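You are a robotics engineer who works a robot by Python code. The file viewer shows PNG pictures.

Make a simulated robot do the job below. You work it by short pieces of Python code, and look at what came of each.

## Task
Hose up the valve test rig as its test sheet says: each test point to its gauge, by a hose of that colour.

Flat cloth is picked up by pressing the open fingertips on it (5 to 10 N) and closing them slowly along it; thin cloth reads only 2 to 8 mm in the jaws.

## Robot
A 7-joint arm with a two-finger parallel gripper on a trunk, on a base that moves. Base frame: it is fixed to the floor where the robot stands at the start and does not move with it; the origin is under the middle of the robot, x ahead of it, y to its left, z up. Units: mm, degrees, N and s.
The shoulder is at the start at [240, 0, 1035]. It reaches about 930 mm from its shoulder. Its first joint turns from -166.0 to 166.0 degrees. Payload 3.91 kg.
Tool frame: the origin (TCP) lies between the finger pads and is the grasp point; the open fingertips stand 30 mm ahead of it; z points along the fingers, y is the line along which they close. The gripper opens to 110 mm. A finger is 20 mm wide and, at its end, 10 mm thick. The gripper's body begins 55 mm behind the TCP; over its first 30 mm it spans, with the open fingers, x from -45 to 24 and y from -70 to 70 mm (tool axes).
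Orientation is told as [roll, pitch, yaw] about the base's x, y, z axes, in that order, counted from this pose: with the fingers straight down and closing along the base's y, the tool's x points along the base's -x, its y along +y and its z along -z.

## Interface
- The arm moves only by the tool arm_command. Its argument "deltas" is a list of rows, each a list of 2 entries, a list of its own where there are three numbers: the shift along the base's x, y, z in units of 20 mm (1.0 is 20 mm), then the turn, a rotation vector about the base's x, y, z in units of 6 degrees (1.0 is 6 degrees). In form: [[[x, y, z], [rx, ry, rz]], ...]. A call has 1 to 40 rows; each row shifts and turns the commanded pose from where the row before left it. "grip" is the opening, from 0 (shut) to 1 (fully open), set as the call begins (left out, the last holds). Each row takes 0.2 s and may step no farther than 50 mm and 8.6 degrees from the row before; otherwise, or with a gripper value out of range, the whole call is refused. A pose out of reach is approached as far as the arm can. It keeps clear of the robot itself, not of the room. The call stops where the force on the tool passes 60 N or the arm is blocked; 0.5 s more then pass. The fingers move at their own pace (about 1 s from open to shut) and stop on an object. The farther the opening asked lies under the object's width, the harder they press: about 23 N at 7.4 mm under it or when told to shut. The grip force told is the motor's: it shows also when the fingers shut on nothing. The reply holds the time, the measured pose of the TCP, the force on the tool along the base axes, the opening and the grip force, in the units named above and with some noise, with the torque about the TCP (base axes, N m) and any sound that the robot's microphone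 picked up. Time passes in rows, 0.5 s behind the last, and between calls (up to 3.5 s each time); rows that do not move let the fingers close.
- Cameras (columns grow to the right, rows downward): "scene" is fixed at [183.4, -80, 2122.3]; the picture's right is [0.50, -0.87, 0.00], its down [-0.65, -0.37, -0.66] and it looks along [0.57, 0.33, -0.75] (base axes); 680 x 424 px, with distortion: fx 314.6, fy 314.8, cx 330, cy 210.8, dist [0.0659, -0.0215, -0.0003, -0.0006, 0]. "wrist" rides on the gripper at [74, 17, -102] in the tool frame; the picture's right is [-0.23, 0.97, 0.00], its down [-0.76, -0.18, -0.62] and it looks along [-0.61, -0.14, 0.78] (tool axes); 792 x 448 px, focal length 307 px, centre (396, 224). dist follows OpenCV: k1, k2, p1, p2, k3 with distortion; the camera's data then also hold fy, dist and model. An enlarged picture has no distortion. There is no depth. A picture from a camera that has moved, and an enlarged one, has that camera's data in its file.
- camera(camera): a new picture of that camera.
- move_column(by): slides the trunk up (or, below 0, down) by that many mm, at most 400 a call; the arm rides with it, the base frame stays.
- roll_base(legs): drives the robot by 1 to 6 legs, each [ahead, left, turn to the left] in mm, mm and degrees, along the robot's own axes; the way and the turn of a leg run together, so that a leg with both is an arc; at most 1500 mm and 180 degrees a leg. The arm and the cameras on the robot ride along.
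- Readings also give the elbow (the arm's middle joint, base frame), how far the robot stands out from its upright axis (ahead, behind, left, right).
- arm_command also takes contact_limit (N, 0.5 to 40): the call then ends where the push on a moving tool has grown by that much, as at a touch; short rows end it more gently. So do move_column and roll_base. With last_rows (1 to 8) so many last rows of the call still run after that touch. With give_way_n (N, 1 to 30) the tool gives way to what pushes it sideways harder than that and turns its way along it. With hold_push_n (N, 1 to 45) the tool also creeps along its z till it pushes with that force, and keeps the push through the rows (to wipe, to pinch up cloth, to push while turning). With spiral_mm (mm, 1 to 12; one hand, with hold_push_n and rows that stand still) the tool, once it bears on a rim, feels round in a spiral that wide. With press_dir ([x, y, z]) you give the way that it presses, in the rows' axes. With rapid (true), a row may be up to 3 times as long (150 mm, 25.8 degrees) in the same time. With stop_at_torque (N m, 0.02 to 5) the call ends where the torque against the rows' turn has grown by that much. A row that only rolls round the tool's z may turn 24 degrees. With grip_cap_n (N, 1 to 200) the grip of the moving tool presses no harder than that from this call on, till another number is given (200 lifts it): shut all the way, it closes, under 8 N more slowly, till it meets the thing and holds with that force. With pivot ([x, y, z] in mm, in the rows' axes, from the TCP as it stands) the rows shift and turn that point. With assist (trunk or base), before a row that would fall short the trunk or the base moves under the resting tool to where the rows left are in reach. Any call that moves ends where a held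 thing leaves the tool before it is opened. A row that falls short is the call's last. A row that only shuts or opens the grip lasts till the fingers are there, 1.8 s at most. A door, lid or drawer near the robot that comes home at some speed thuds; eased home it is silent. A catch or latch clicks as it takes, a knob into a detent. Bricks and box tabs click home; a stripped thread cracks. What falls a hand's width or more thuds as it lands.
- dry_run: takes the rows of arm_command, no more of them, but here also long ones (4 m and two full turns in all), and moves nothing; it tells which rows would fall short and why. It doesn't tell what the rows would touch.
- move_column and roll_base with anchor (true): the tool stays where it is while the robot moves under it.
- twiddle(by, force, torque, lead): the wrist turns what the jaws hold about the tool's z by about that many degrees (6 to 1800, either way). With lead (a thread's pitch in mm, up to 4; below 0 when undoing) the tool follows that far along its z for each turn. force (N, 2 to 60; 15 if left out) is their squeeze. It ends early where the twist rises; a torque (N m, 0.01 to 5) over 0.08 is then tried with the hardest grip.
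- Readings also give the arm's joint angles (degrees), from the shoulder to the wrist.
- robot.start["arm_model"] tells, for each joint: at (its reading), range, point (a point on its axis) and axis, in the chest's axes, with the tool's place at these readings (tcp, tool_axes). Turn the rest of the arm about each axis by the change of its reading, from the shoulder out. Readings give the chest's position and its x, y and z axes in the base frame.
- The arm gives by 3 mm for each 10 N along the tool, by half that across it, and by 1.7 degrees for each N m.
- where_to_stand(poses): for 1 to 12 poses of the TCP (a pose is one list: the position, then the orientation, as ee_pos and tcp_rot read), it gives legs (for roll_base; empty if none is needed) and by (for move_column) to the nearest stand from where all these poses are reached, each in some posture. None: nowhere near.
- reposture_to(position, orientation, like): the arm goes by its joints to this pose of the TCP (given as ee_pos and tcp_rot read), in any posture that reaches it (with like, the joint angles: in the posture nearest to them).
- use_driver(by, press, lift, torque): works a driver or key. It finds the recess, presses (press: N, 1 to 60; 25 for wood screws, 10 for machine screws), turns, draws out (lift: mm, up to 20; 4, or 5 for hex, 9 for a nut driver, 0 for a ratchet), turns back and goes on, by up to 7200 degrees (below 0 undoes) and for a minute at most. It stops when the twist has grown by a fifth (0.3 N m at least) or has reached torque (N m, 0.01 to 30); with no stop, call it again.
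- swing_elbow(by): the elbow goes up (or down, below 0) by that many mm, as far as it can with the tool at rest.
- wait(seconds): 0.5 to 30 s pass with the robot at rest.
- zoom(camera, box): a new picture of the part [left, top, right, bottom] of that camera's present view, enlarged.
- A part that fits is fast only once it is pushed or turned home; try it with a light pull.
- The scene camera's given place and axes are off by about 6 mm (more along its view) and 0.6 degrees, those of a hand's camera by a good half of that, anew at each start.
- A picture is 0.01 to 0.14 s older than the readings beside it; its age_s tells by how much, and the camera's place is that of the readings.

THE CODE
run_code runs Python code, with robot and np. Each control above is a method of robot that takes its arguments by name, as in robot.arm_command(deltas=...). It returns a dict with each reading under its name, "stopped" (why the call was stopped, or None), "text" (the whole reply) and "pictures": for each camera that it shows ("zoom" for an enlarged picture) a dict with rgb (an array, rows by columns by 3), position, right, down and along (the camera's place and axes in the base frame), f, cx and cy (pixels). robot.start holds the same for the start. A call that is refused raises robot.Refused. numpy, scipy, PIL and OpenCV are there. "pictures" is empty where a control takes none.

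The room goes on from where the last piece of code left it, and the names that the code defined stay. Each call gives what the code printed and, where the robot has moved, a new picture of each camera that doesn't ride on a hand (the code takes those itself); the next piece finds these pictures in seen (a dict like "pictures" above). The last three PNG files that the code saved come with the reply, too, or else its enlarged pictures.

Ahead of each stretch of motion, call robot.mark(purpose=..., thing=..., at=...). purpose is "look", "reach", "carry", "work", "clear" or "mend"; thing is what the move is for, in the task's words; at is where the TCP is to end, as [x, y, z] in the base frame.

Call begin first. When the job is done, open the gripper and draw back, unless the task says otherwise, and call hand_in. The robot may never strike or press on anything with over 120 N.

Request:
begin()

```text
The code runs in /workdir/runs/start0.
time_s: 0.0
ee_pos: [476.9, 131.7, 1201.5]
tcp_rot: [-0.1, 0.1, 0.0]
force: [0.5, 0.3, -0.2]
moment: [0.03, 0.0, -0.03]
width: 110.1
grip_force: 0.0
joint angles: [41.4, 118.4, -41.9, 112.3, -40.5, 115.2, -84.5]
elbow: [482.5, -183.7, 1230.7]
trunk travel left (down, up): [-550.0, 132.0]
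robot x, y, heading: [3.4, 1.9, -0.2]
stands out: [557.0, 340.0, 340.0, 340.0]
chest position: [140.1, 1.0, 1035.0]
chest axes: [[1.0, 0.0, 0.0], [0.0, 1.0, 0.0], [0.0, 0.0, 1.0]]
at 0 s; pictures: scene
```

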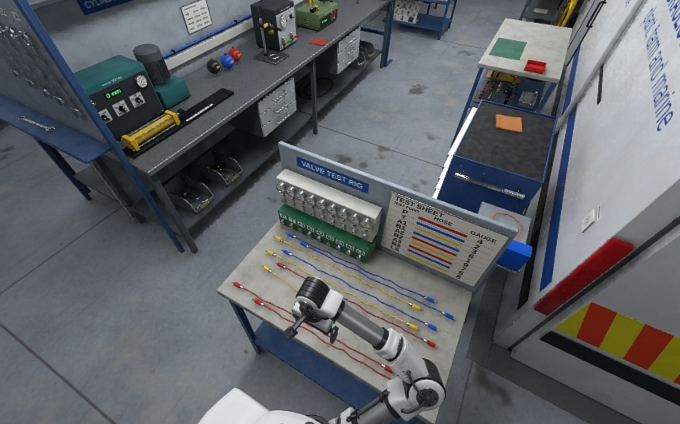

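```python
from PIL import Image
import json
print(robot.start.keys())
print({k:v for k,v in robot.start.items() if k not in('pictures',)})
def save(p,name):
    Image.fromarray(p['rgb']).save(name)
z=robot.zoom(camera='scene',box=[380,180,510,300]); save(z['pictures']['zoom'],'sheet.png')
z=robot.zoom(camera='scene',box=[265,160,395,275]); save(z['pictures']['zoom'],'rig.png')
z=robot.zoom(camera='scene',box=[215,215,475,405]); save(z['pictures']['zoom'],'table.png')
print({k:v for k,v in z['pictures']['zoom'].items() if k!='rgb'}, z['pictures']['zoom']['rgb'].shape)
```

```text
dict_keys(['stopped', 'text', 'time_s', 'ee_pos', 'tcp_rot', 'force', 'moment', 'width', 'grip_force', 'joint angles', 'elbow', 'trunk travel left (down, up)', 'robot x, y, heading', 'stands out', 'chest position', 'chest axes', 'pictures', 'arm_model'])
{'stopped': None, 'text': 'time_s: 0.0\nee_pos: [476.9, 131.7, 1201.5]\ntcp_rot: [-0.1, 0.1, 0.0]\nforce: [0.5, 0.3, -0.2]\nmoment: [0.03, 0.0, -0.03]\nwidth: 110.1\ngrip_force: 0.0\njoint angles: [41.4, 118.4, -41.9, 112.3, -40.5, 115.2, -84.5]\nelbow: [482.5, -183.7, 1230.7]\ntrunk travel left (down, up): [-550.0, 132.0]\nrobot x, y, heading: [3.4, 1.9, -0.2]\nstands out: [557.0, 340.0, 340.0, 340.0]\nchest position: [140.1, 1.0, 1035.0]\nchest axes: [[1.0, 0.0, 0.0], [0.0, 1.0, 0.0], [0.0, 0.0, 1.0]]', 'time_s': 0.0, 'ee_pos': [476.9, 131.7, 1201.5], 'tcp_rot': [-0.1, 0.1, 0.0], 'force': [0.5, 0.3, -0.2], 'moment': [0.03, 0.0, -0.03], 'width': 110.1, 'grip_force': 0.0, 'joint angles': [41.4, 118.4, -41.9, 112.3, -40.5, 115.2, -84.5], 'elbow': [482.5, -183.7, 1230.7], 'trunk travel left (down, up)': [-550.0, 132.0], 'robot x, y, heading': [3.4, 1.9, -0.2], 'stands out': [557.0, 340.0, 340.0, 340.0], 'chest position': [140.1, 1.0, 1035.0], 'chest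 axes': [[1.0, 0.0, 0.0], [0.0, 1.0, 0.0], [0.0, 0.0, 1.0]], 'arm_model': {'at': [41.4, 118.43, -41.89, 112.27, -40.47, 115.16, -84.49], 'range': [[-164.0, 164.0], [-66.0, 124.0], [-147.0, 147.0], [2.0, 147.0], [-164.0, 164.0], [-115.0, 115.0], [-172.0, 172.0]], 'point': [[100.0, 0.0, 100.0], [100.0, 0.0, 0.0], [171.2, -62.8, 51.4], [343.7, -183.4, 194.5], [357.5, -88.8, 267.8], [336.1, 131.7, 371.9], [336.1, 131.7, 301.9]], 'axis': [[0.0, 0.0, -1.0], [-0.6614, -0.7501, 0.0], [0.6596, -0.5816, 0.4761], [-0.7308, -0.3481, 0.5872], [-0.0873, 0.9008, 0.4253], [-0.9954, -0.0963, -0.0003], [0.0003, 0.0001, -1.0]], 'slides': [False, False, False, False, False, False, False], 'tcp': [336.2, 131.7, 166.9], 'tool_axes': [[-1.0, -0.0002, -0.0003], [-0.0002, 1.0, 0.0001], [0.0003, 0.0001, -1.0]]}}
{'position': array([ 183.4,  -80. , 2122.3]), 'right': array([ 0.4982, -0.8671,  0.    ]), 'down': array([-0.6512, -0.3742, -0.6602]), 'along': array([ 0.5724,  0.3289, -0.7511]), 'f': 715.9, 'cx': 306.6, 'cy': -9.5, 'age_s': 0.014} (423, 680, 3)
at 0 s; pictures: sheet.png, rig.png, table.png
```

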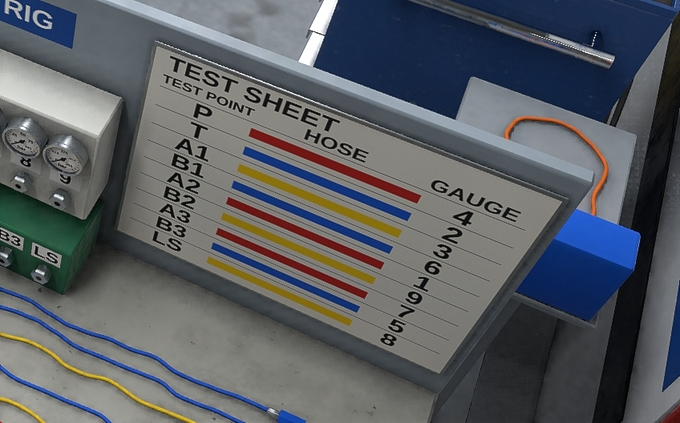

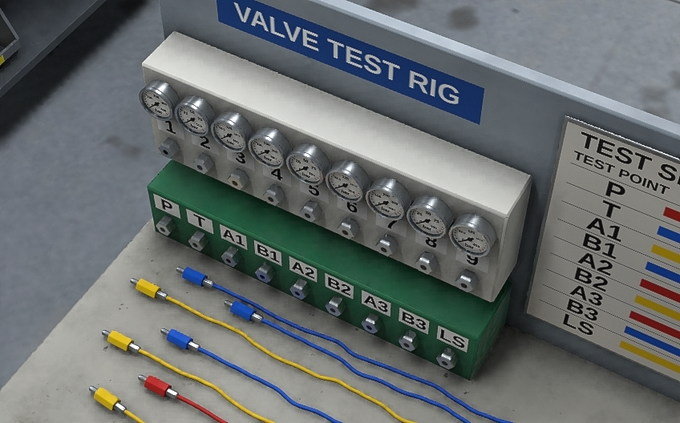

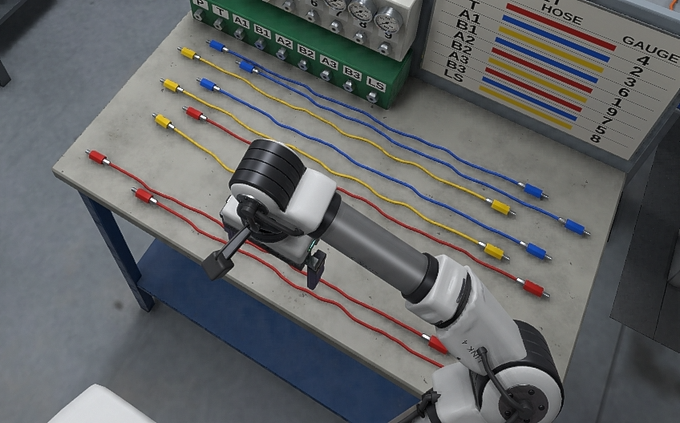

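```python
w=robot.camera(camera='wrist'); P=w['pictures']['wrist']; save(P,'w0.png'); print({k:v for k,v in P.items() if k!='rgb'})
z=robot.zoom(camera='scene',box=[385,190,505,295]); save(z['pictures']['zoom'],'sheet.png')
z=robot.zoom(camera='scene',box=[270,175,385,265]); save(z['pictures']['zoom'],'rig.png')
print({k:v for k,v in robot.start['pictures']['scene'].items() if k!='rgb'})
```

```text
{'position': array([ 403.6,  148.6, 1303.5]), 'right': array([0.2269, 0.9739, 0.001 ]), 'down': array([ 0.7617, -0.178 ,  0.623 ]), 'along': array([ 0.607 , -0.1406, -0.7822]), 'f': 307.2, 'cx': 396.0, 'cy': 224.0, 'age_s': 0.021}
{'position': array([ 183.4,  -80. , 2122.3]), 'right': array([ 0.4982, -0.8671,  0.    ]), 'down': array([-0.6512, -0.3742, -0.6602]), 'along': array([ 0.5724,  0.3289, -0.7511]), 'f': 314.6, 'cx': 330.0, 'cy': 210.8, 'fy': 314.8, 'dist': array([ 0.0659, -0.0215, -0.0003, -0.0006,  0.    ]), 'model': 'radial', 'age_s': 0.014}
at 0 s; pictures: w0.png, sheet.png, rig.png
```

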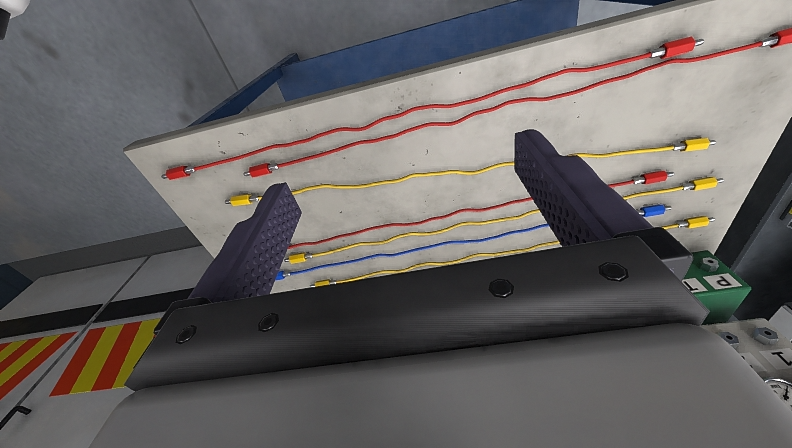

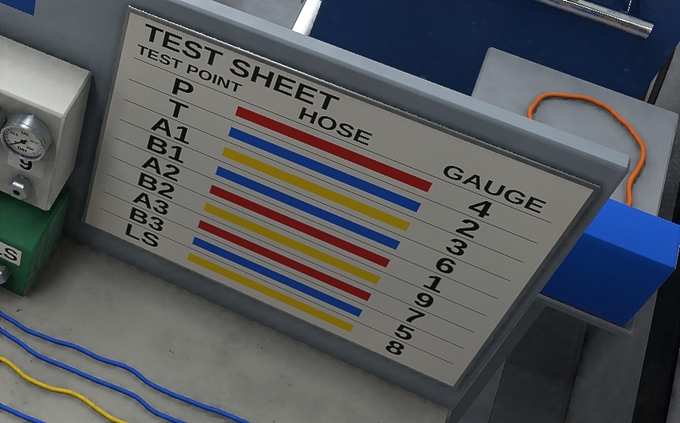

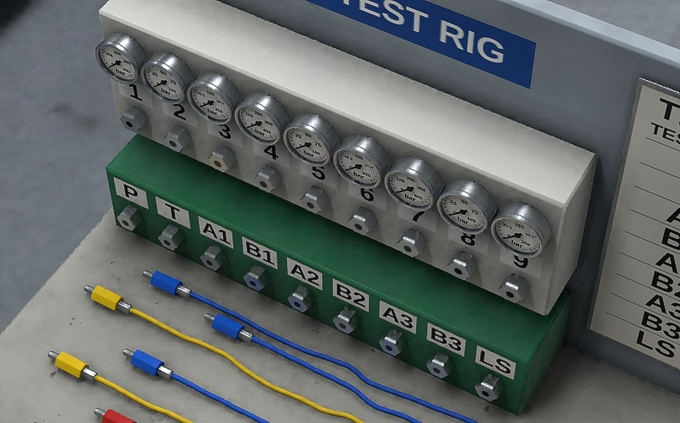

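```python
import cv2
from scipy.spatial.transform import Rotation as Rot
from scipy.optimize import least_squares
np.set_printoptions(precision=1,suppress=True,linewidth=160)
def ray(P,u,v):
    if 'dist' in P and P['dist'] is not None:
        K=np.array([[P['f'],0,P['cx']],[0,P.get('fy',P['f']),P['cy']],[0,0,1.]])
        x,y=cv2.undistortPoints(np.array([[[u,v]]],float),K,np.array(P['dist'],float))[0,0]
    else:
        x,y=(u-P['cx'])/P['f'],(v-P['cy'])/P['f']
    d=np.array(P['along'])+x*np.array(P['right'])+y*np.array(P['down'])
    return np.array(P['position'],float),d/np.linalg.norm(d)
def proj(P,X):
    X=np.atleast_2d(np.array(X,float))-P['position']
    c=np.stack([X@P['right'],X@P['down'],X@P['along']],1)
    if 'dist' in P and P['dist'] is not None:
        K=np.array([[P['f'],0,P['cx']],[0,P.get('fy',P['f']),P['cy']],[0,0,1.]])
        return cv2.projectPoints(c,np.zeros(3),np.zeros(3),K,np.array(P['dist'],float))[0][:,0]
    return np.stack([P['cx']+P['f']*c[:,0]/c[:,2],P['cy']+P['f']*c[:,1]/c[:,2]],1)
def onplane(P,u,v,val,ax=2):
    o,d=ray(P,u,v); return o+d*(val-o[ax])/d[ax]
def tri(obs):
    A=np.zeros((3,3));b=np.zeros(3);rs=[ray(*o) for o in obs]
    for o,d in rs:
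        M=np.eye(3)-np.outer(d,d);A+=M;b+=M@o
    X=np.linalg.solve(A,b)
    return X,[round(float(np.linalg.norm(np.cross(X-o,d))),1) for o,d in rs]
def zm(cam,box,name=None):
    p=robot.zoom(camera=cam,box=[int(b) for b in box])['pictures']['zoom']
    if name: save(p,name)
    return p
S0=robot.start['pictures']['scene']; W0=P
zs1=zm('scene',[222,225,322,315],'a.png')
zw1=zm('wrist',[620,15,792,245],'b.png')
zw2=zm('wrist',[110,130,350,300],'c.png')
for p in (zs1,zw1,zw2): print(p['rgb'].shape,p['f'],p['cx'],p['cy'])
```

```text
(423, 680, 3) 1490.4 612.6 -66.7
(448, 792, 3) 598.4 20.7 407.1
(448, 792, 3) 809.7 833.5 247.7
at 0 s; pictures: a.png, b.png, c.png
```

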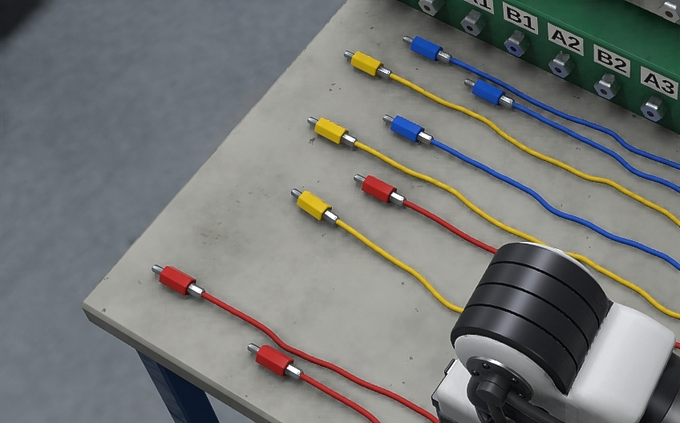

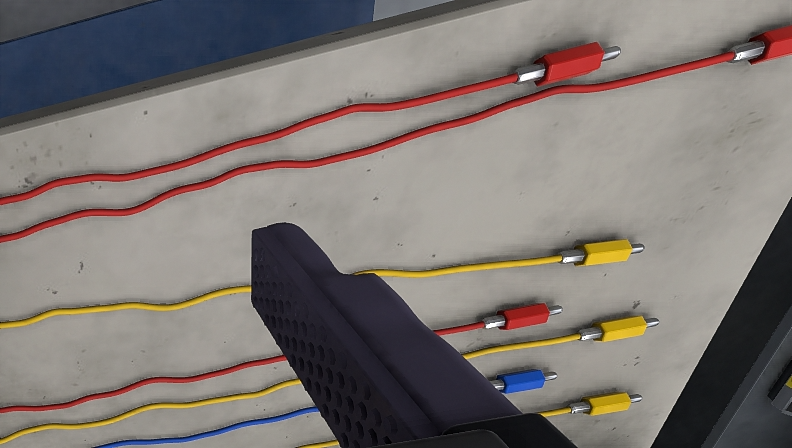

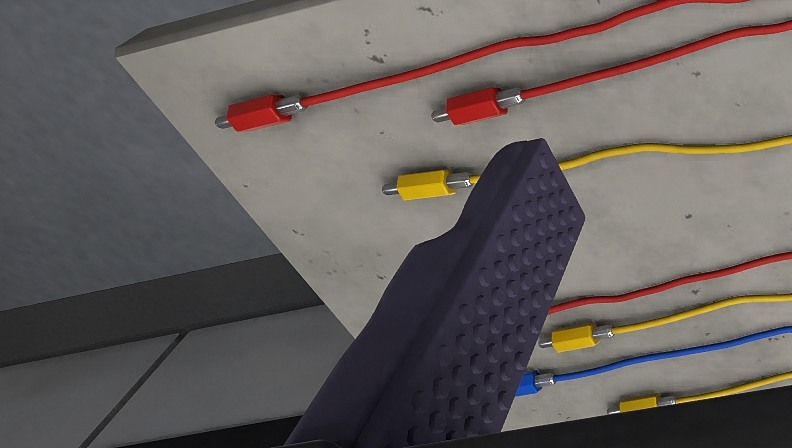

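```python
pairs={'r0':((271,360),(572,63)),'y2':((314,205),(607,252)),'r3':((378,189),(526,317)),'y4':((331,131),(623,329)),'b5':((406,128),(521,381)),'y6':((366,64),(608,403))}
for k,(a,b) in pairs.items():
    print(k,tri([(zs1,*a),(zw1,*b)]))
tips={'r0':((249,347),(620,51)),'y2':((292,191),(644,247)),'r3':((355,177),(562,309)),'y4':((308,120),(659,321)),'b5':((384,118),(556,374)),'y6':((346,54),(641,397))}
for k,(a,b) in tips.items():
    print(k,tri([(zs1,*a),(zw1,*b)]))
zs2=zm('scene',[375,280,475,385],'a.png')
zw3=zm('wrist',[660,230,792,420],'b.png')
zs3=zm('scene',[268,175,338,250],'c.png')
```

```text
r0 (array([551.2, 487. , 854.5]), [1.3, 1.3])
y2 (array([692.1, 542.9, 871.7]), [1.0, 1.0])
r3 (array([736.7, 497.2, 875.1]), [2.4, 2.4])
y4 (array([767.2, 577.5, 875.8]), [1.7, 1.7])
b5 (array([810.4, 515.7, 870.8]), [3.0, 3.0])
y6 (array([852.8, 596.5, 874.1]), [2.2, 2.2])
r0 (array([548.5, 508.6, 862.6]), [0.9, 0.9])
y2 (array([696. , 572.6, 868. ]), [1.6, 1.6])
r3 (array([738.3, 526.7, 871.1]), [2.3, 2.3])
y4 (array([768.3, 607.5, 872. ]), [2.0, 2.0])
b5 (array([808.4, 542.1, 871.9]), [2.3, 2.3])
y6 (array([852.6, 623. , 873.8]), [1.6, 1.6])
at 0 s; pictures: a.png, b.png, c.png
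```

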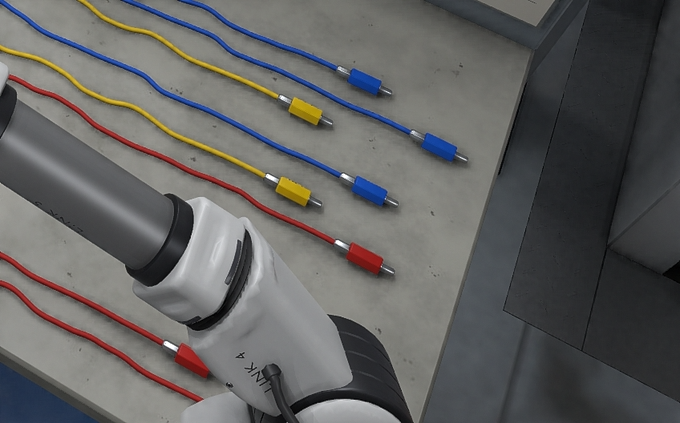

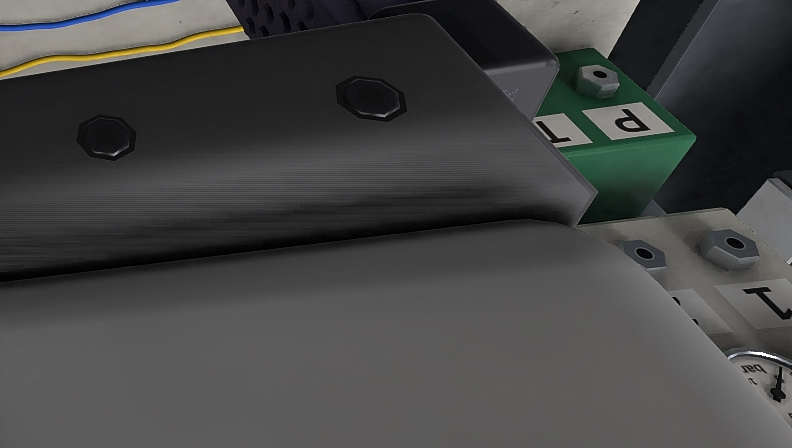

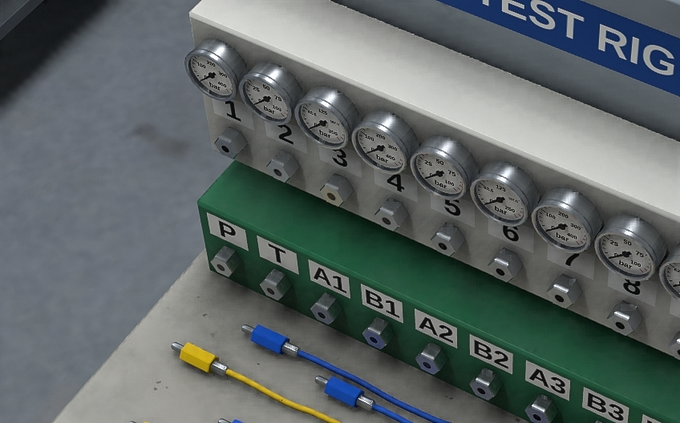

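```python
print('P',tri([(zs3,221.5,267),(zw3,600,74)]))
print('1',tri([(zs3,225,148),(zw3,735,243)]))
print('2',tri([(zs3,278,171),(zw3,647,254)]))
print('green corner top', tri([(zs3,198,202),(zw3,696,137)]))
print('green corner bottom', tri([(zs3,209,270),(zw3,591,47)]))
print('white corner bottom', tri([(zs3,209,152),(zw3,726,208)]))
# top-down ortho of table plane
def ortho(P,z,x0,x1,y0,y1,s=1.0):
    xs=np.arange(x1,x0,-1/s); ys=np.arange(y1,y0,-1/s)
    X,Y=np.meshgrid(xs,ys,indexing='ij')
    uv=proj(P,np.stack([X.ravel(),Y.ravel(),np.full(X.size,z)],1)).reshape(*X.shape,2).astype(np.float32)
    return cv2.remap(P['rgb'],uv[...,0],uv[...,1],cv2.INTER_CUBIC)
zt=zm('scene',[210,205,480,400])
im=ortho(zt,870,450,1150,-300,750,1.0)
im=np.ascontiguousarray(im)
for x in range(500,1150,100):
    cv2.line(im,(0,1150-x),(15,1150-x),(255,255,255),1); cv2.putText(im,str(x),(18,1150-x+4),0,0.4,(255,255,255),1)
for y in range(-200,750,100):
    cv2.line(im,(750-y,0),(750-y,15),(255,255,255),1); cv2.putText(im,str(y),(750-y-12,28),0,0.4,(255,255,255),1)
Image.fromarray(im).save('o.png')
```

```text
P (array([925.8, 619.2, 907.3]), [2.1, 2.1])
1 (array([ 954.2,  617.7, 1035.3]), [2.4, 2.4])
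2 (array([ 953.2,  564. , 1036.8]), [1.8, 1.8])
green corner top (array([942. , 648.1, 961.7]), [2.1, 2.1])
green corner bottom (array([944. , 650.6, 864.8]), [3.3, 3.3])
white corner bottom (array([ 967.1,  646. , 1003.5]), [4.0, 4.0])
at 0 s; pictures: o.png
```

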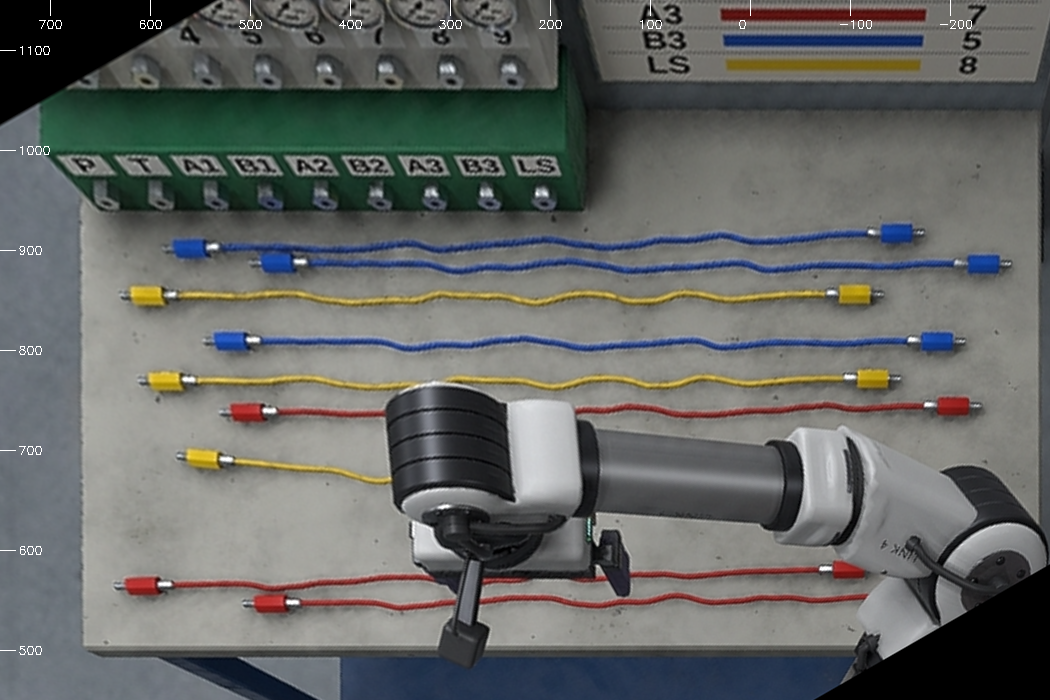

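```python
zsh=zm('scene',[378,185,508,300])
# rectify sheet on a vertical plane
def ortho_x(P,x,y0,y1,z0,z1,s=1.0):
    zs=np.arange(z1,z0,-1/s); ys=np.arange(y1,y0,-1/s)
    Z,Y=np.meshgrid(zs,ys,indexing='ij')
    uv=proj(P,np.stack([np.full(Z.size,x),Y.ravel(),Z.ravel()],1)).reshape(*Z.shape,2).astype(np.float32)
    return cv2.remap(P['rgb'],uv[...,0],uv[...,1],cv2.INTER_CUBIC)
Image.fromarray(ortho_x(zsh,1038,-300,170,860,1260,1.5)).save('a.png')
a=zm('wrist',[640,25,720,70]); b=zm('wrist',[150,150,230,195]); c=zm('wrist',[660,125,740,170]); d=zm('wrist',[215,180,295,225])
Image.fromarray(np.vstack([np.hstack([a['rgb'],b['rgb']]),np.hstack([c['rgb'],d['rgb']])])).save('b.png')
zg=zm('scene',[275,268,365,350],'c.png')
```

```text
at 0 s; pictures: a.png, b.png, c.png
```

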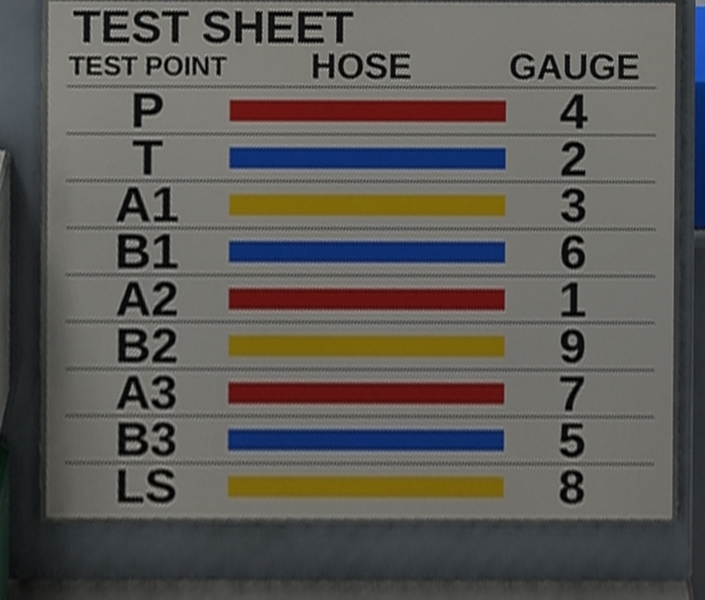

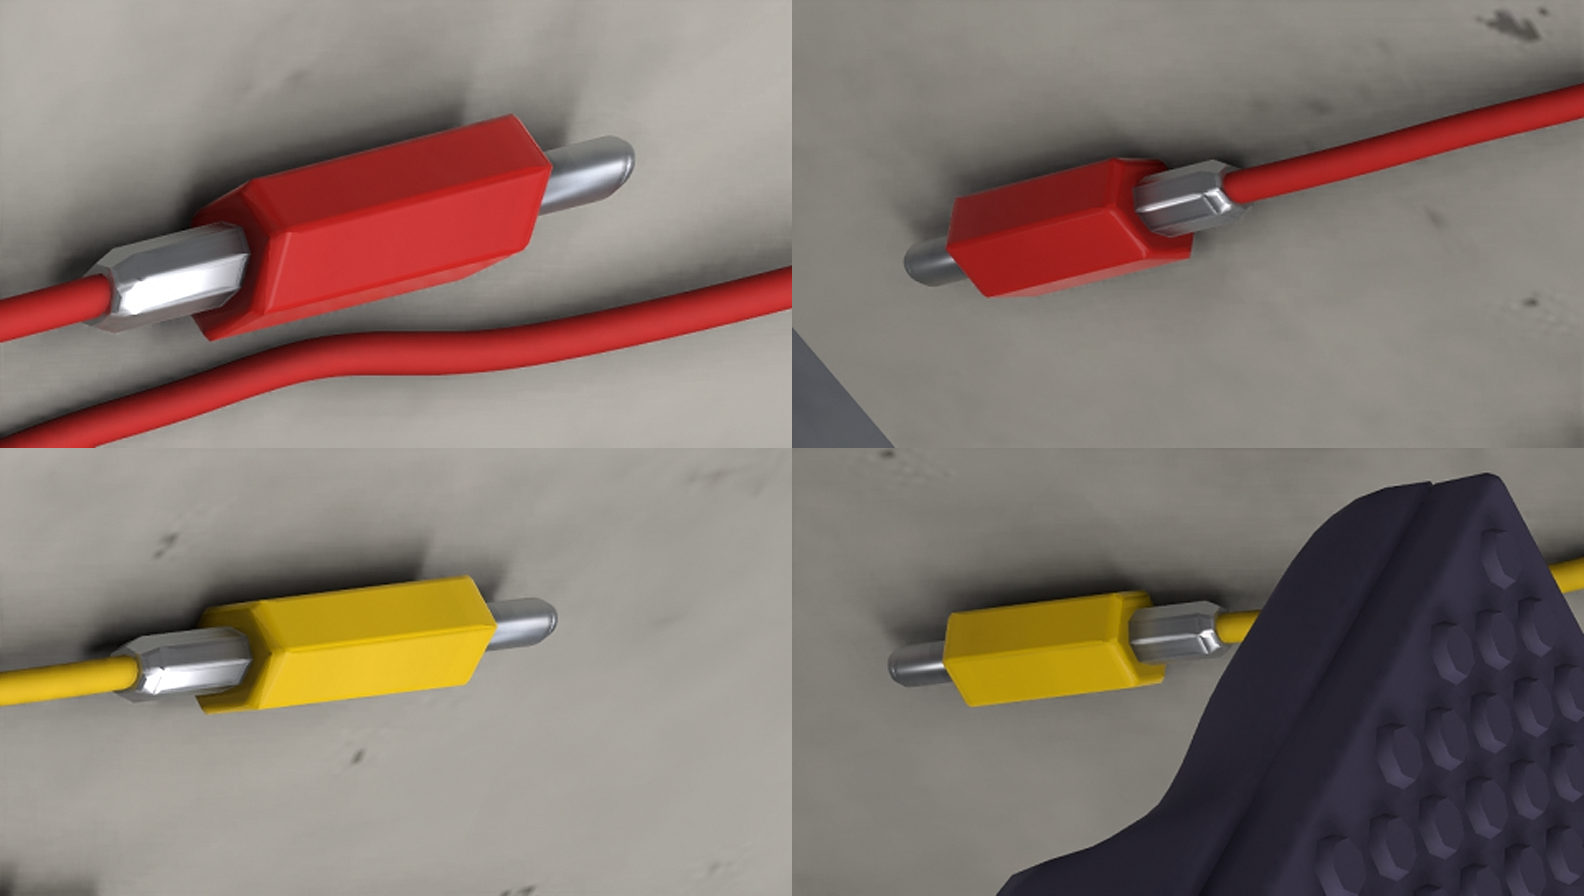

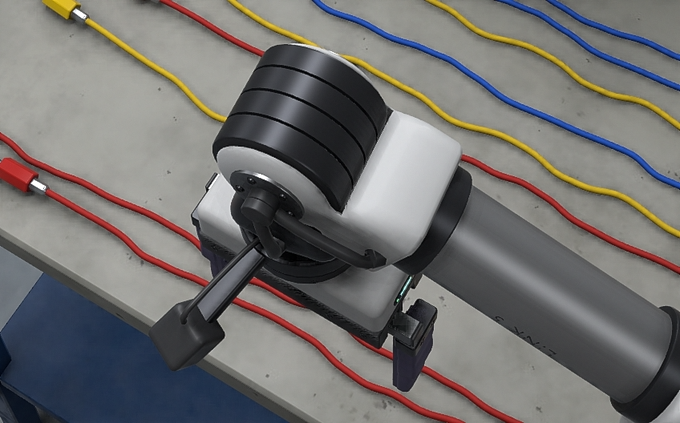

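```python
R0=np.diag([-1.,1,-1])
def R_of(rot): return Rot.from_euler('xyz',rot,degrees=True).as_matrix()@R0
def rot_of(R): return Rot.from_matrix(R@R0.T).as_euler('xyz',degrees=True)
st=robot.start
Rt=R_of(st['tcp_rot']); pt=np.array(st['ee_pos'])
def totool(P,p,R):
    Q=dict(P); Q['position']=R.T@(np.array(P['position'])-p)
    for k in('right','down','along'): Q[k]=R.T@np.array(P[k])
    return Q
WT=totool(W0,pt,Rt); print(WT['position'],np.round(WT['right'],3).tolist(),np.round(WT['down'],3).tolist(),np.round(WT['along'],3).tolist())
for uv in [(172,303),(637,237),(127,385),(708,312),(133,393),(690,323)]:
    print(uv,'z=-55',onplane(WT,*uv,-55,2),'x=24',onplane(WT,*uv,24,0),'x=15',onplane(WT,*uv,15,0))
for uv in [(515,133),(535,129),(287,183),(270,187),(302,210),(514,165),(555,153),(577,155),(640,215)]:
    print(uv,'x=10',onplane(WT,*uv,10,0),'x=-10',onplane(WT,*uv,-10,0))
# plug sizes
for nm,(u,v) in dict(tip=(634,160),bodyfront=(545,190),bodyback=(235,262),ferr=(95,298),e1=(515,115),e2=(528,248),e3=(193,218),e4=(212,340),h1=(30,293),h2=(38,335)).items():
    print(nm,onplane(a,u,v,869))
AM=st['arm_model']
ax_=np.array(AM['axis']);pt_=np.array(AM['point']);at_=np.array(AM['at']);rg_=np.array(AM['range'])
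def fk(q,allp=False):
    R=np.eye(3);t=np.zeros(3);ps=[]
    for i in range(7):
        ps.append(R@pt_[i]+t)
        Ri=Rot.from_rotvec(ax_[i]/np.linalg.norm(ax_[i])*np.radians(q[i]-at_[i])).as_matrix()
        t=t+R@(pt_[i]-Ri@pt_[i]); R=R@Ri
    p=R@np.array(AM['tcp'])+t; Rr=R@np.array(AM['tool_axes']).T
    return (p,Rr,np.array(ps)) if allp else (p,Rr)
print(fk(np.zeros(7),True))
print(fk([0,90,0,90,0,0,0],True))
```

```text
[  73.5   16.7 -101.9] [-0.227, 0.974, -0.003] [-0.761, -0.179, -0.624] [-0.608, -0.139, 0.781]
(172, 303) z=-55 [ 25.4 -50.7 -55. ] x=24 [ 24.  -52.7 -53.6] x=15 [ 15.  -65.3 -44.8]
(637, 237) z=-55 [ 22.5  55.2 -55. ] x=24 [ 24.   54.  -56.4] x=15 [ 15.   60.8 -48.1]
(127, 385) z=-55 [ -9.5 -94.7 -55. ] x=24 [ 24.  -49.7 -73.9] x=15 [ 15.  -61.8 -68.8]
(708, 312) z=-55 [ -9.2  79.2 -55. ] x=24 [ 24.   54.1 -73.8] x=15 [ 15.   60.9 -68.7]
(133, 393) z=-55 [-15.1 -97.3 -55. ] x=24 [ 24.  -47.  -75.7] x=15 [ 15.  -58.5 -70.9]
(690, 323) z=-55 [-13.5  76.4 -55. ] x=24 [ 24.   50.7 -75.2] x=15 [ 15.   56.9 -70.4]
(515, 133) x=10 [10.  56.  28.2] x=-10 [-10.   68.3  69.2]
(535, 129) x=10 [10.  64.3 27.9] x=-10 [-10.   79.3  68.8]
(287, 183) x=10 [ 10.  -51.9  27. ] x=-10 [-10.  -73.5  67.6]
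(270, 187) x=10 [ 10.  -60.8  26.6] x=-10 [-10.  -85.2  67.1]
(302, 210) x=10 [ 10.  -37.3   0.2] x=-10 [-10.  -54.3  32.3]
(514, 165) x=10 [10.  47.8  2.1] x=-10 [-10.   57.6  34.8]
(555, 153) x=10 [10.  63.6  4.7] x=-10 [-10.   78.4  38.3]
(577, 155) x=10 [10.  69.5  0.3] x=-10 [-10.   86.1  32.5]
(640, 215) x=10 [ 10.   69.7 -35.9] x=-10 [-10.   86.4 -15.1]
tip [547.2 503.8 869. ]
bodyfront [548.3 494.2 869. ]
bodyback [548.2 458.9 869. ]
ferr [548.6 442.8 869. ]
e1 [538.5 487.7 869. ]
e2 [554.9 494.4 869. ]
e3 [541.7 452.3 869. ]
e4 [557.3 458.7 869. ]
h1 [546.1 434.6 869. ]
h2 [551.6 436.9 869. ]
(array([ 100.2,   -0. , -925. ]), array([[-1.,  0.,  0.],
       [ 0.,  1.,  0.],
       [-0.,  0., -1.]]), array([[ 100. ,    0. ,  100. ],
       [ 100. ,    0. ,   -0. ],
       [ 100. ,   -0. , -108. ],
       [ 135.3,    0. , -360. ],
       [ 100.1,    0. , -475.2],
       [ 100.1,   -0. , -720. ],
       [ 100.1,   -0. , -790. ]]))
(array([495.2,  -0. , 600.3]), array([[ 1.,  0., -0.],
       [-0.,  1.,  0.],
       [ 0., -0.,  1.]]), array([[100. ,   0. , 100. ],
       [100. ,   0. ,  -0. ],
       [208. ,  -0. ,   0. ],
       [460. ,   0. ,  35.3],
       [495.3,  -0. , 150.5],
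       [495.3,  -0. , 395.3],
       [495.2,  -0. , 465.3]]))
at 0 s; pictures: none, as the robot has not moved
```

```python
def Rtool(psi,th,top):
    # psi: heading of plug tip (deg from +x), th: lean from vertical toward that heading; top: camera on the tip side
    h=np.array([np.cos(np.radians(psi)),np.sin(np.radians(psi)),0]);up=np.array([0,0,1.])
    s,c=np.sin(np.radians(th)),np.cos(np.radians(th))
    z=s*h-c*up; x=(c*h+s*up)*(1 if top else -1)
    return np.stack([x,np.cross(z,x),z],1)
def ik(p,R,chest,q0,w=0.02):
    mid=rg_.mean(1);half=(rg_[:,1]-rg_[:,0])/2
    def f(q):
        pp,RR=fk(q)
        return np.r_[(pp+chest-p),Rot.from_matrix(RR@R.T).as_rotvec()*300,1.0*((q-mid)/half)**4,w*(q-q0)*0.1]
    r=least_squares(f,np.clip(q0,rg_[:,0]+.01,rg_[:,1]-.01),bounds=(rg_[:,0],rg_[:,1]))
    return r.x,np.linalg.norm(r.fun[:6])
def test(chest,th,top):
    q=at_.copy()
    seq=[('H3L',(853,603,869),90),('LS',(909,195,907),0),('H8L',(563,609,869),90),('P',(909,619,907),0),('H9L',(545,481,869),90),('A2',(909,407,907),0),('H9R',(550,-225,869),-90),('g1',(937,619,1035),0),('H2R',(884,-233,869),-90),('g9',(937,195,1035),0),('H8R',(578,-100,869),-90)]
    pp,RR=fk(q);pp=pp+chest
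    for nm,c,psi in seq:
        R=Rtool(psi,th,top);p=np.array(c)-22*R[:,2]
        rv=Rot.from_matrix(R@RR.T).as_rotvec()
        for s in np.linspace(0,1,5)[1:]:
            q,e=ik(pp+(p-pp)*s,Rot.from_rotvec(rv*s).as_matrix()@RR,chest,q)
        pp,RR=p,R
        print(nm,q.round(0),round(e,1),(fk(q,True)[2][3]+chest).round(0))
import time;t=time.time()
print('behind');test(np.array([240,230,1150.]),35,False)
print('top');test(np.array([240,230,1150.]),45,True)
print(time.time()-t)
```

```text
behind
H3L [  11.  109. -126.  100.  -90.   16. -172.] 70.4 [ 686.  194. 1248.]
LS [  62.   89.  -98.  116. -125.   64. -117.] 0.0 [ 539.  -72. 1141.]
H8L [  17.   93. -109.  134. -123.   45. -140.] 0.0 [ 694.  158. 1157.]
P [  -1.   93. -102.   82. -121.   77.  -89.] 0.0 [ 699.  273. 1160.]
H9L [  40.   95. -114.  147. -122.   40. -154.] 13.8 [ 636.   23. 1166.]
A2 [  32.   92. -100.  109. -127.   74.  -95.] 0.0 [ 664.   70. 1157.]
H9R [ 117.   95. -108.  124. -132.   80.  -73.] 0.0 [ 207. -106. 1170.]
g1 [  -2.   99.  -91.   76. -115.   84. -101.] 0.0 [ 694.  276. 1207.]
H2R [  63.   90. -106.   65. -119.   79.  -81.] 0.0 [ 534.  -75. 1140.]
g9 [  59.   94.  -83.  109. -111.   74. -126.] 0.0 [ 553.  -60. 1182.]
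H8R [ 104.   99. -112.  138. -129.   89.  -51.] 0.0 [ 283. -124. 1196.]
top
H3L [ 22.  67. -84.  88. -90.  55. -33.] 0.0 [ 661.  136. 1013.]
LS [  66.   83.  -99.  121. -141.   63.   67.] 0.0 [ 517.  -81. 1100.]
H8L [  32.   58. -102.  136. -131.   62.   14.] 0.0 [612.  99. 951.]
P [  -2.   94. -106.   87. -132.   77.  100.] 0.0 [ 699.  274. 1165.]
H9L [  65.   57. -113.  147. -120.   62.   -8.] 15.4 [495. -21. 941.]
A2 [  32.   93. -104.  114. -140.   74.   94.] 0.0 [ 663.   67. 1158.]
H9R [ 114.   96. -114.  128. -144.   84.  116.] 0.0 [ 221. -111. 1173.]
g1 [  -0.  100.  -94.   83. -125.   83.   87.] 0.0 [ 695.  267. 1207.]
H2R [  62.   91. -111.   69. -127.   81.  107.] 0.0 [ 540.  -71. 1141.]
g9 [  63.   91.  -83.  116. -124.   70.   59.] 0.0 [ 537.  -73. 1158.]
H8R [  99.   99. -118.  139. -138.   97.  137.] 0.0 [ 316. -128. 1192.]
6.093022346496582
at 0 s; pictures: none, as the robot has not moved
```

```python
def test(chest,th,top=True):
    q=at_.copy()
    seq=[('H3L',(853,603,869),90),('LS',(909,195,907),0),('H8L',(563,609,869),90),('P',(909,619,907),0),('H9L',(545,481,869),90),('A2',(909,407,907),0),('H9R',(560,-50,869),-90),('g1',(937,619,1035),0),('H1R',(915,-146,869),-90),('g9',(937,195,1035),0),('H6R',(742,-202,869),-90)]
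    pp,RR=fk(q);pp=pp+chest
    for nm,c,psi in seq:
        R=Rtool(psi,th,top);p=np.array(c)-30*R[:,2]
        rv=Rot.from_matrix(R@RR.T).as_rotvec()
        for s in np.linspace(0,1,4)[1:]:
            q,e=ik(pp+(p-pp)*s,Rot.from_rotvec(rv*s).as_matrix()@RR,chest,q)
        pp,RR=p,R
        print(nm,q.round(0),round(e,1),(fk(q,True)[2][3]+chest).round(0))
for ch in [(170,170,1160),(200,130,1160)]:
    print(ch);test(np.array(ch,float),38)
poses=[]
for nm,c,psi in [('H3L',(853,603,869),90),('LS',(909,195,907),0),('H8L',(563,609,869),90),('P',(909,619,907),0),('H9L',(545,481,869),90),('H9R',(560,-50,869),-90),('g1',(937,619,1035),0),('H1R',(915,-146,869),-90),('g9',(937,195,1035),0),('H6R',(742,-202,869),-90)]:
    R=Rtool(psi,38,True);poses.append([*map(float,np.array(c)-30*R[:,2]),*map(float,rot_of(R))])
try:
    print(robot.where_to_stand(poses=poses)['text'])
except Exception as e: print('err',e)
```

```text
(170, 170, 1160)
H3L [  4.  74. -80.  60. -85.  60. -42.] 0.0 [ 619.  183. 1064.]
LS [  49.   87.  -98.  104. -129.   64.   65.] 0.0 [ 532.  -78. 1136.]
H8L [  17.   72.  -96.  119. -118.   56.   15.] 0.0 [ 606.  105. 1043.]
P [ -15.   90. -102.   55. -121.   70.   80.] 0.0 [ 608.  298. 1151.]
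H9L [  41.   68. -102.  135. -117.   60.    5.] 0.0 [ 542.  -24. 1021.]
A2 [  20.   91. -101.   92. -128.   70.   82.] 0.0 [ 621.   82. 1159.]
H9R [  79.  100. -115.  139. -120.  100.  153.] 0.0 [ 372. -174. 1208.]
g1 [ -18.   97.  -94.   45. -117.   76.   67.] 0.0 [ 599.  314. 1202.]
H1R [  40.   89. -108.   53. -117.   85.  108.] 0.0 [ 566.  -37. 1142.]
g9 [  46.   93.  -84.   98. -117.   73.   55.] 0.0 [ 544.  -65. 1181.]
H6R [  71.   94. -110.   96. -122.   88.  120.] 0.0 [ 417. -160. 1176.]
(200, 130, 1160)
H3L [  1.  73. -81.  63. -88.  58. -35.] 0.0 [ 647.  161. 1063.]
LS [  47.   88.  -99.  109. -131.   68.   73.] 0.0 [ 573. -107. 1144.]
H8L [   9.   73.  -96.  117. -121.   56.   22.] 0.0 [ 645.  112. 1053.]
P [ -21.   90. -103.   52. -121.   71.   82.] 0.0 [ 624.  291. 1150.]
H9L [  33.   69. -102.  136. -123.   60.   16.] 0.0 [ 599.  -20. 1023.]
A2 [  15.   92. -102.   93. -128.   73.   88.] 0.0 [ 657.   69. 1164.]
H9R [  74.  100. -117.  145. -118.  103.  163.] 0.0 [ 428. -205. 1208.]
g1 [ -24.   97.  -95.   43. -116.   77.   69.] 0.0 [ 614.  305. 1203.]
H1R [  44.   92. -110.   68. -115.   89.  118.] 0.0 [ 582.  -97. 1158.]
g9 [  44.   94.  -84.  104. -118.   76.   62.] 0.0 [ 581.  -96. 1188.]
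H6R [  73.   96. -111.  106. -121.   91.  128.] 0.0 [ 438. -203. 1186.]
legs: [[150.0, 225.0, 0.0]]
by: -200.0
at 0 s; pictures: scene
```

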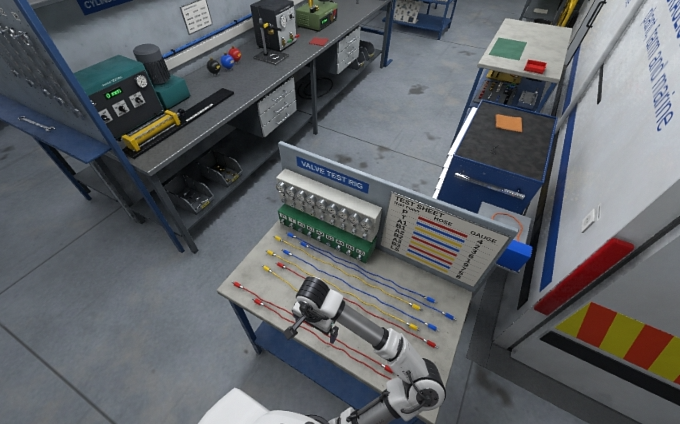

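```python
REF={}
REF['s_rigL']=zm('scene',[270,180,340,250]); REF['s_rigR']=zm('scene',[320,200,390,270])
REF['s_left']=zm('scene',[222,225,322,315]); REF['s_right']=zm('scene',[375,280,475,385])
REF['w0_rig']=zw3; REF['w0_left']=zw1; REF['w0_right']=zw2
LAST={'r':robot.start}
def rd(r,show=True):
    LAST['r']=r
    if show: print('t',r['time_s'],'p',r['ee_pos'],'rot',r['tcp_rot'],'F',r['force'],'M',r['moment'],'w',r['width'],'g',r['grip_force'],'stop',r['stopped'],'\n   q',r['joint angles'],'elbow',r['elbow'])
    extra=[l for l in r['text'].split('\n') if not l.split(':')[0] in('time_s','ee_pos','tcp_rot','force','moment','width','grip_force','joint angles','elbow','trunk travel left (down, up)','robot x, y, heading','stands out','chest position','chest axes')]
    if extra: print('   >>',extra)
    return r
def cur():
    r=LAST['r']; return np.array(r['ee_pos'],float),R_of(r['tcp_rot'])
robot.mark(purpose='reach',thing='yellow hose, first plug',at=[507,302,1321])
r=rd(robot.move_column(by=120))
r=rd(robot.roll_base(legs=[[30,170,0]]))
print(r['text'])
W1=robot.camera(camera='wrist')['pictures']['wrist']; save(W1,'a.png')
```

```text
t 2.0 p [475.7, 131.2, 1320.1] rot [-0.1, 0.1, 0.0] F [0.0, 0.3, 0.6] M [-0.03, 0.01, -0.01] w 110.1 g 0.0 stop None 
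   q [41.5, 118.3, -42.0, 112.4, -40.5, 115.1, -84.5] elbow [485.1, -184.8, 1348.8]
t 4.1 p [507.2, 301.4, 1322.3] rot [-0.1, 0.1, 0.0] F [0.1, -0.6, -0.3] M [0.03, 0.02, 0.02] w 110.1 g 0.2 stop None 
   q [41.4, 118.4, -41.9, 112.3, -40.5, 115.2, -84.5] elbow [514.0, -12.2, 1349.2]
time_s: 4.1
ee_pos: [507.2, 301.4, 1322.3]
tcp_rot: [-0.1, 0.1, 0.0]
force: [0.1, -0.6, -0.3]
moment: [0.03, 0.02, 0.02]
width: 110.1
grip_force: 0.2
joint angles: [41.4, 118.4, -41.9, 112.3, -40.5, 115.2, -84.5]
elbow: [514.0, -12.2, 1349.2]
trunk travel left (down, up): [-670.0, 12.0]
robot x, y, heading: [33.6, 169.7, -0.0]
stands out: [557.0, 340.0, 340.0, 340.0]
chest position: [171.0, 170.0, 1155.1]
chest axes: [[1.0, -0.0001, 0.0], [0.0001, 1.0, 0.0006], [0.0, -0.0006, 1.0]]
at 4 s; pictures: scene, a.png
```

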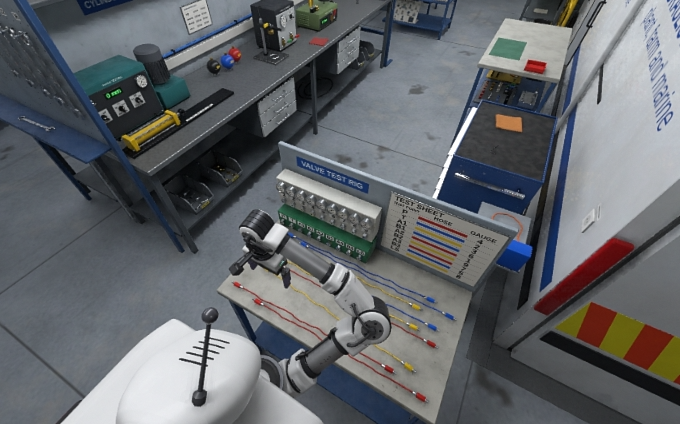

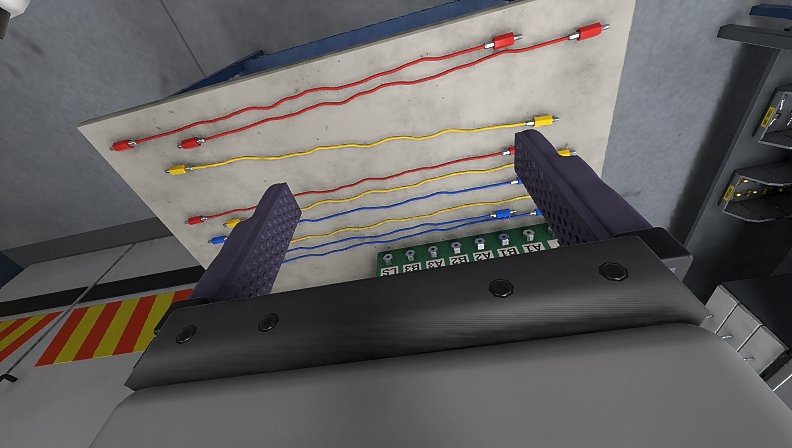

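```python
REF['w1_sock']=zm('wrist',[375,195,545,291],'a.png')
REF['w1_left']=zm('wrist',[440,15,640,160],'b.png')
REF['s1_right']=zm('scene',[375,285,475,410],'c.png')
REF['w1_right']=zm('wrist',[70,110,290,260])
REF['w1_fR']=zm('wrist',[480,115,612,190]);REF['w1_fL']=zm('wrist',[215,170,347,245])
REF['w1_pose']=cur()
```

```text
at 4 s; pictures: a.png, b.png, c.png
```

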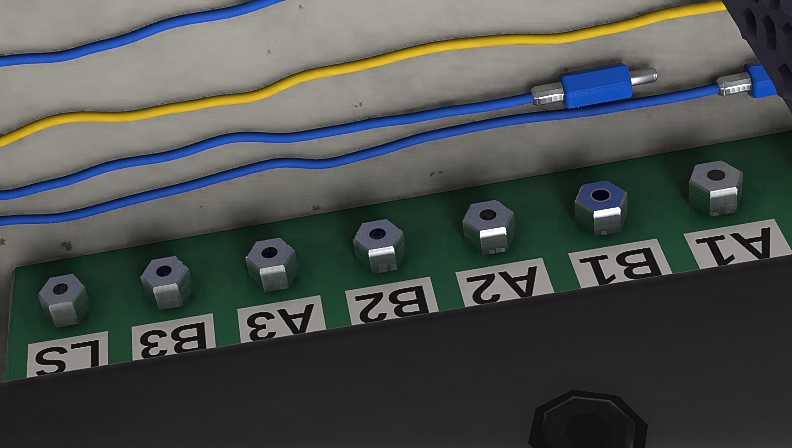

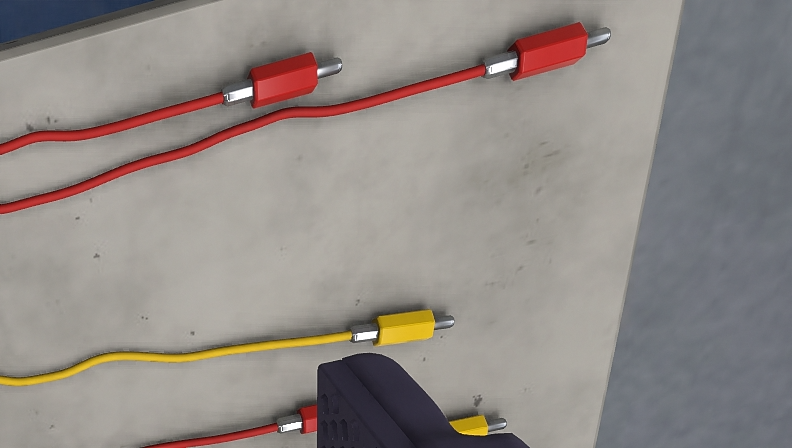

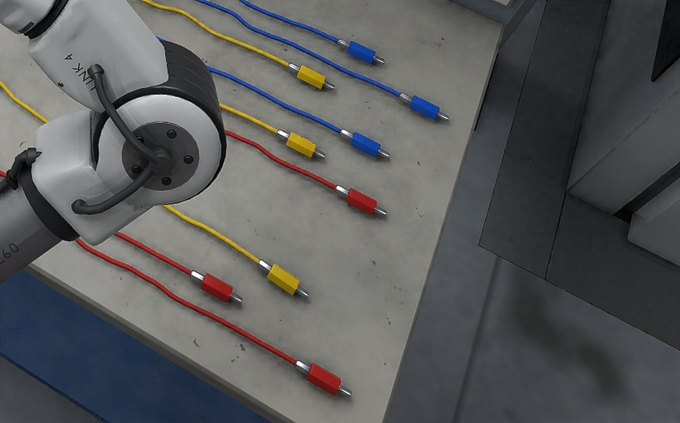

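```python
wl=REF['w1_left']
print('H9 tip',tri([(zw1,619,51),(wl,341,64)]))
print('H7 tip',tri([(zw1,643,247),(wl,453,321)]))
print('H5 tip',tri([(zw1,658,321),(wl,506,424)]))
print('H9 c',tri([(zw1,572,63),(wl,283,80)]))
print('H7 c',tri([(zw1,607,252),(wl,406,327)]))
ws=REF['w1_sock']
for nm,uv in dict(LS=(60.5,289),B3=(164,271.5),A3=(270,253.5),B2=(378,234),A2=(488,214.5),B1=(600.5,195),A1=(716,175)).items():
    print(nm,onplane(ws,*uv,907),onplane(ws,*uv,926,0))
print('H2',onplane(ws,597,86,868),onplane(ws,657,74,868))
from scipy.spatial.transform import Slerp
from scipy.interpolate import interp1d
from scipy.ndimage import gaussian_filter1d
def plan(wps,v=45.,w=7.5,round_mm=25,start=None,ease=True):
    """rows along corner-rounded path through TCP poses wps=[(p,R),...]; v mm/row, w deg/row"""
    p0,Rs0=start if start is not None else cur()
    Ps=[np.array(p0,float)]+[np.array(p,float) for p,_ in wps]; Rs=[Rs0]+[R for _,R in wps]
    T=[0]
    for i in range(1,len(Ps)):
        ang=np.degrees(Rot.from_matrix(Rs[i]@Rs[i-1].T).magnitude())
        T.append(T[-1]+max(np.linalg.norm(Ps[i]-Ps[i-1])/v,ang/w,1e-3))
    T=np.array(T); N=600; ts=np.linspace(0,T[-1],N)
    P=interp1d(T,np.array(Ps),axis=0)(ts); Q=Slerp(T,Rot.from_matrix(Rs))(ts).as_quat()
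    for i in range(1,N):
        if Q[i]@Q[i-1]<0: Q[i]*=-1
    if len(wps)>1 and round_mm>0:
        sg=min(round_mm/v/T[-1]*N,N/6)
        def sm(A):
            ext=np.vstack([2*A[0]-A[:0:-1],A,2*A[-1]-A[-2::-1]])
            return gaussian_filter1d(ext,sg,axis=0)[N-1:2*N-1]
        P=sm(P);Q=sm(Q)
    tot=T[-1]
    if ease:
        n=int(np.ceil(tot+1.5)); n=max(n,2)
        sp=np.minimum(1,np.minimum(np.arange(n)+0.8,n-np.arange(n)-0.3)/2.0)
        while sp.sum()<tot:
            n+=1; sp=np.minimum(1,np.minimum(np.arange(n)+0.8,n-np.arange(n)-0.3)/2.0)
    else:
        n=max(1,int(np.ceil(tot))); sp=np.ones(n)
    s=np.r_[0,np.cumsum(sp)/sp.sum()]*tot; s[-1]=ts[-1]
    Pn=interp1d(ts,P,axis=0)(s); Rn=Rot.from_quat(interp1d(ts,Q,axis=0)(s))
    return [[((Pn[i+1]-Pn[i])/20).tolist(),(np.degrees((Rn[i+1]*Rn[i].inv()).as_rotvec())/6).tolist()] for i in range(n)]
ZROW=[[0,0,0],[0,0,0]]
def move(wps,v=45.,w=7.5,round_mm=25,still=0,show=True,ease=True,start=None,**kw):
    rows=plan(wps,v,w,round_mm,ease=ease,start=start)+[ZROW]*still
    assert len(rows)<=40,len(rows)
    return rd(robot.arm_command(deltas=rows,**kw),show)
def hv(psi): return np.array([np.cos(np.radians(psi)),np.sin(np.radians(psi)),0])
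UP=np.array([0,0,1.])
def tippose(ft,psi,th):
    R=Rtool(psi,th,True); return np.array(ft,float)-30*R[:,2],R
hov=tippose((850,590,935),90,36)
rows=plan([hov]);print(len(rows))
print(robot.dry_run(deltas=rows)['text'])
```

```text
H9 tip (array([542.2, 489.1, 885.7]), [0.5, 0.5])
H7 tip (array([686.4, 554.1, 885.5]), [0.9, 0.9])
H5 tip (array([760.4, 592.1, 884.7]), [1.2, 1.2])
H9 c (array([541.6, 460.4, 889.7]), [0.7, 0.7])
H7 c (array([682.7, 527.1, 888.4]), [0.8, 0.8])
LS [928.3 183.9 907. ] [926.  184.5 909.4]
B3 [928.2 237.3 907. ] [926.  237.6 909.3]
A3 [928.2 290.8 907. ] [926.  290.9 909.3]
B2 [927.3 344.3 907. ] [926.  344.2 908.4]
A2 [926.7 397.5 907. ] [926.  397.4 907.7]
B1 [926.4 450.7 907. ] [926.  450.6 907.4]
A1 [926.  504.1 907. ] [926. 504. 907.]
H2 [891.6 460.  868. ] [890.9 488.2 868. ]
15
every row is in reach
at 4 s; pictures: scene
```

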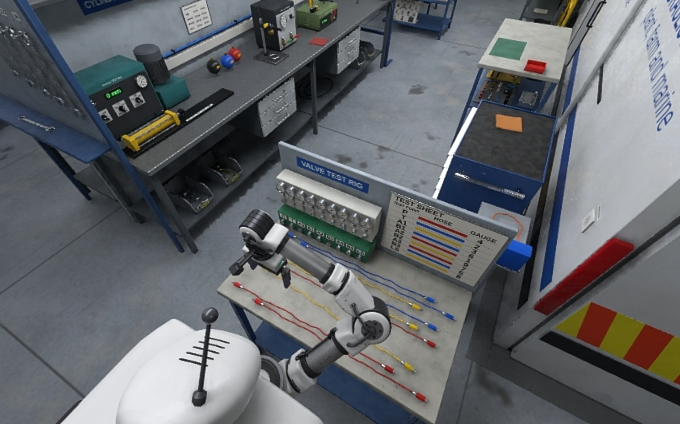

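```python
print('H3 at z 886',onplane(zw1,608,403,886),onplane(zs1,366,64,886))
hov=tippose((836,582,955),90,36)
robot.mark(purpose='reach',thing='yellow hose, first plug',at=[float(x) for x in tippose((838,582,885),90,36)[0]])
r=move([hov],grip=0.36,still=1)
print(hov[0],rot_of(hov[1]))
W2=robot.camera(camera='wrist')['pictures']['wrist']; save(W2,'a.png')
```

```text
H3 at z 886 [841.8 582.6 886. ] [844.9 591.7 886. ]
t 7.6 p [836.1, 565.0, 979.2] rot [-0.3, 35.8, -90.2] F [-0.6, -0.4, 0.3] M [0.02, 0.03, -0.02] w 39.2 g 0.2 stop None 
   q [9.3, 89.1, -90.4, 70.3, -71.1, 58.6, -34.5] elbow [631.4, 147.1, 1148.1]
   >> ["joints allow a turn about the tool's z of: [240.0, -140.0]"]
[836.  564.4 979.3] [  0.  36. -90.]
at 8 s; pictures: scene, a.png
```

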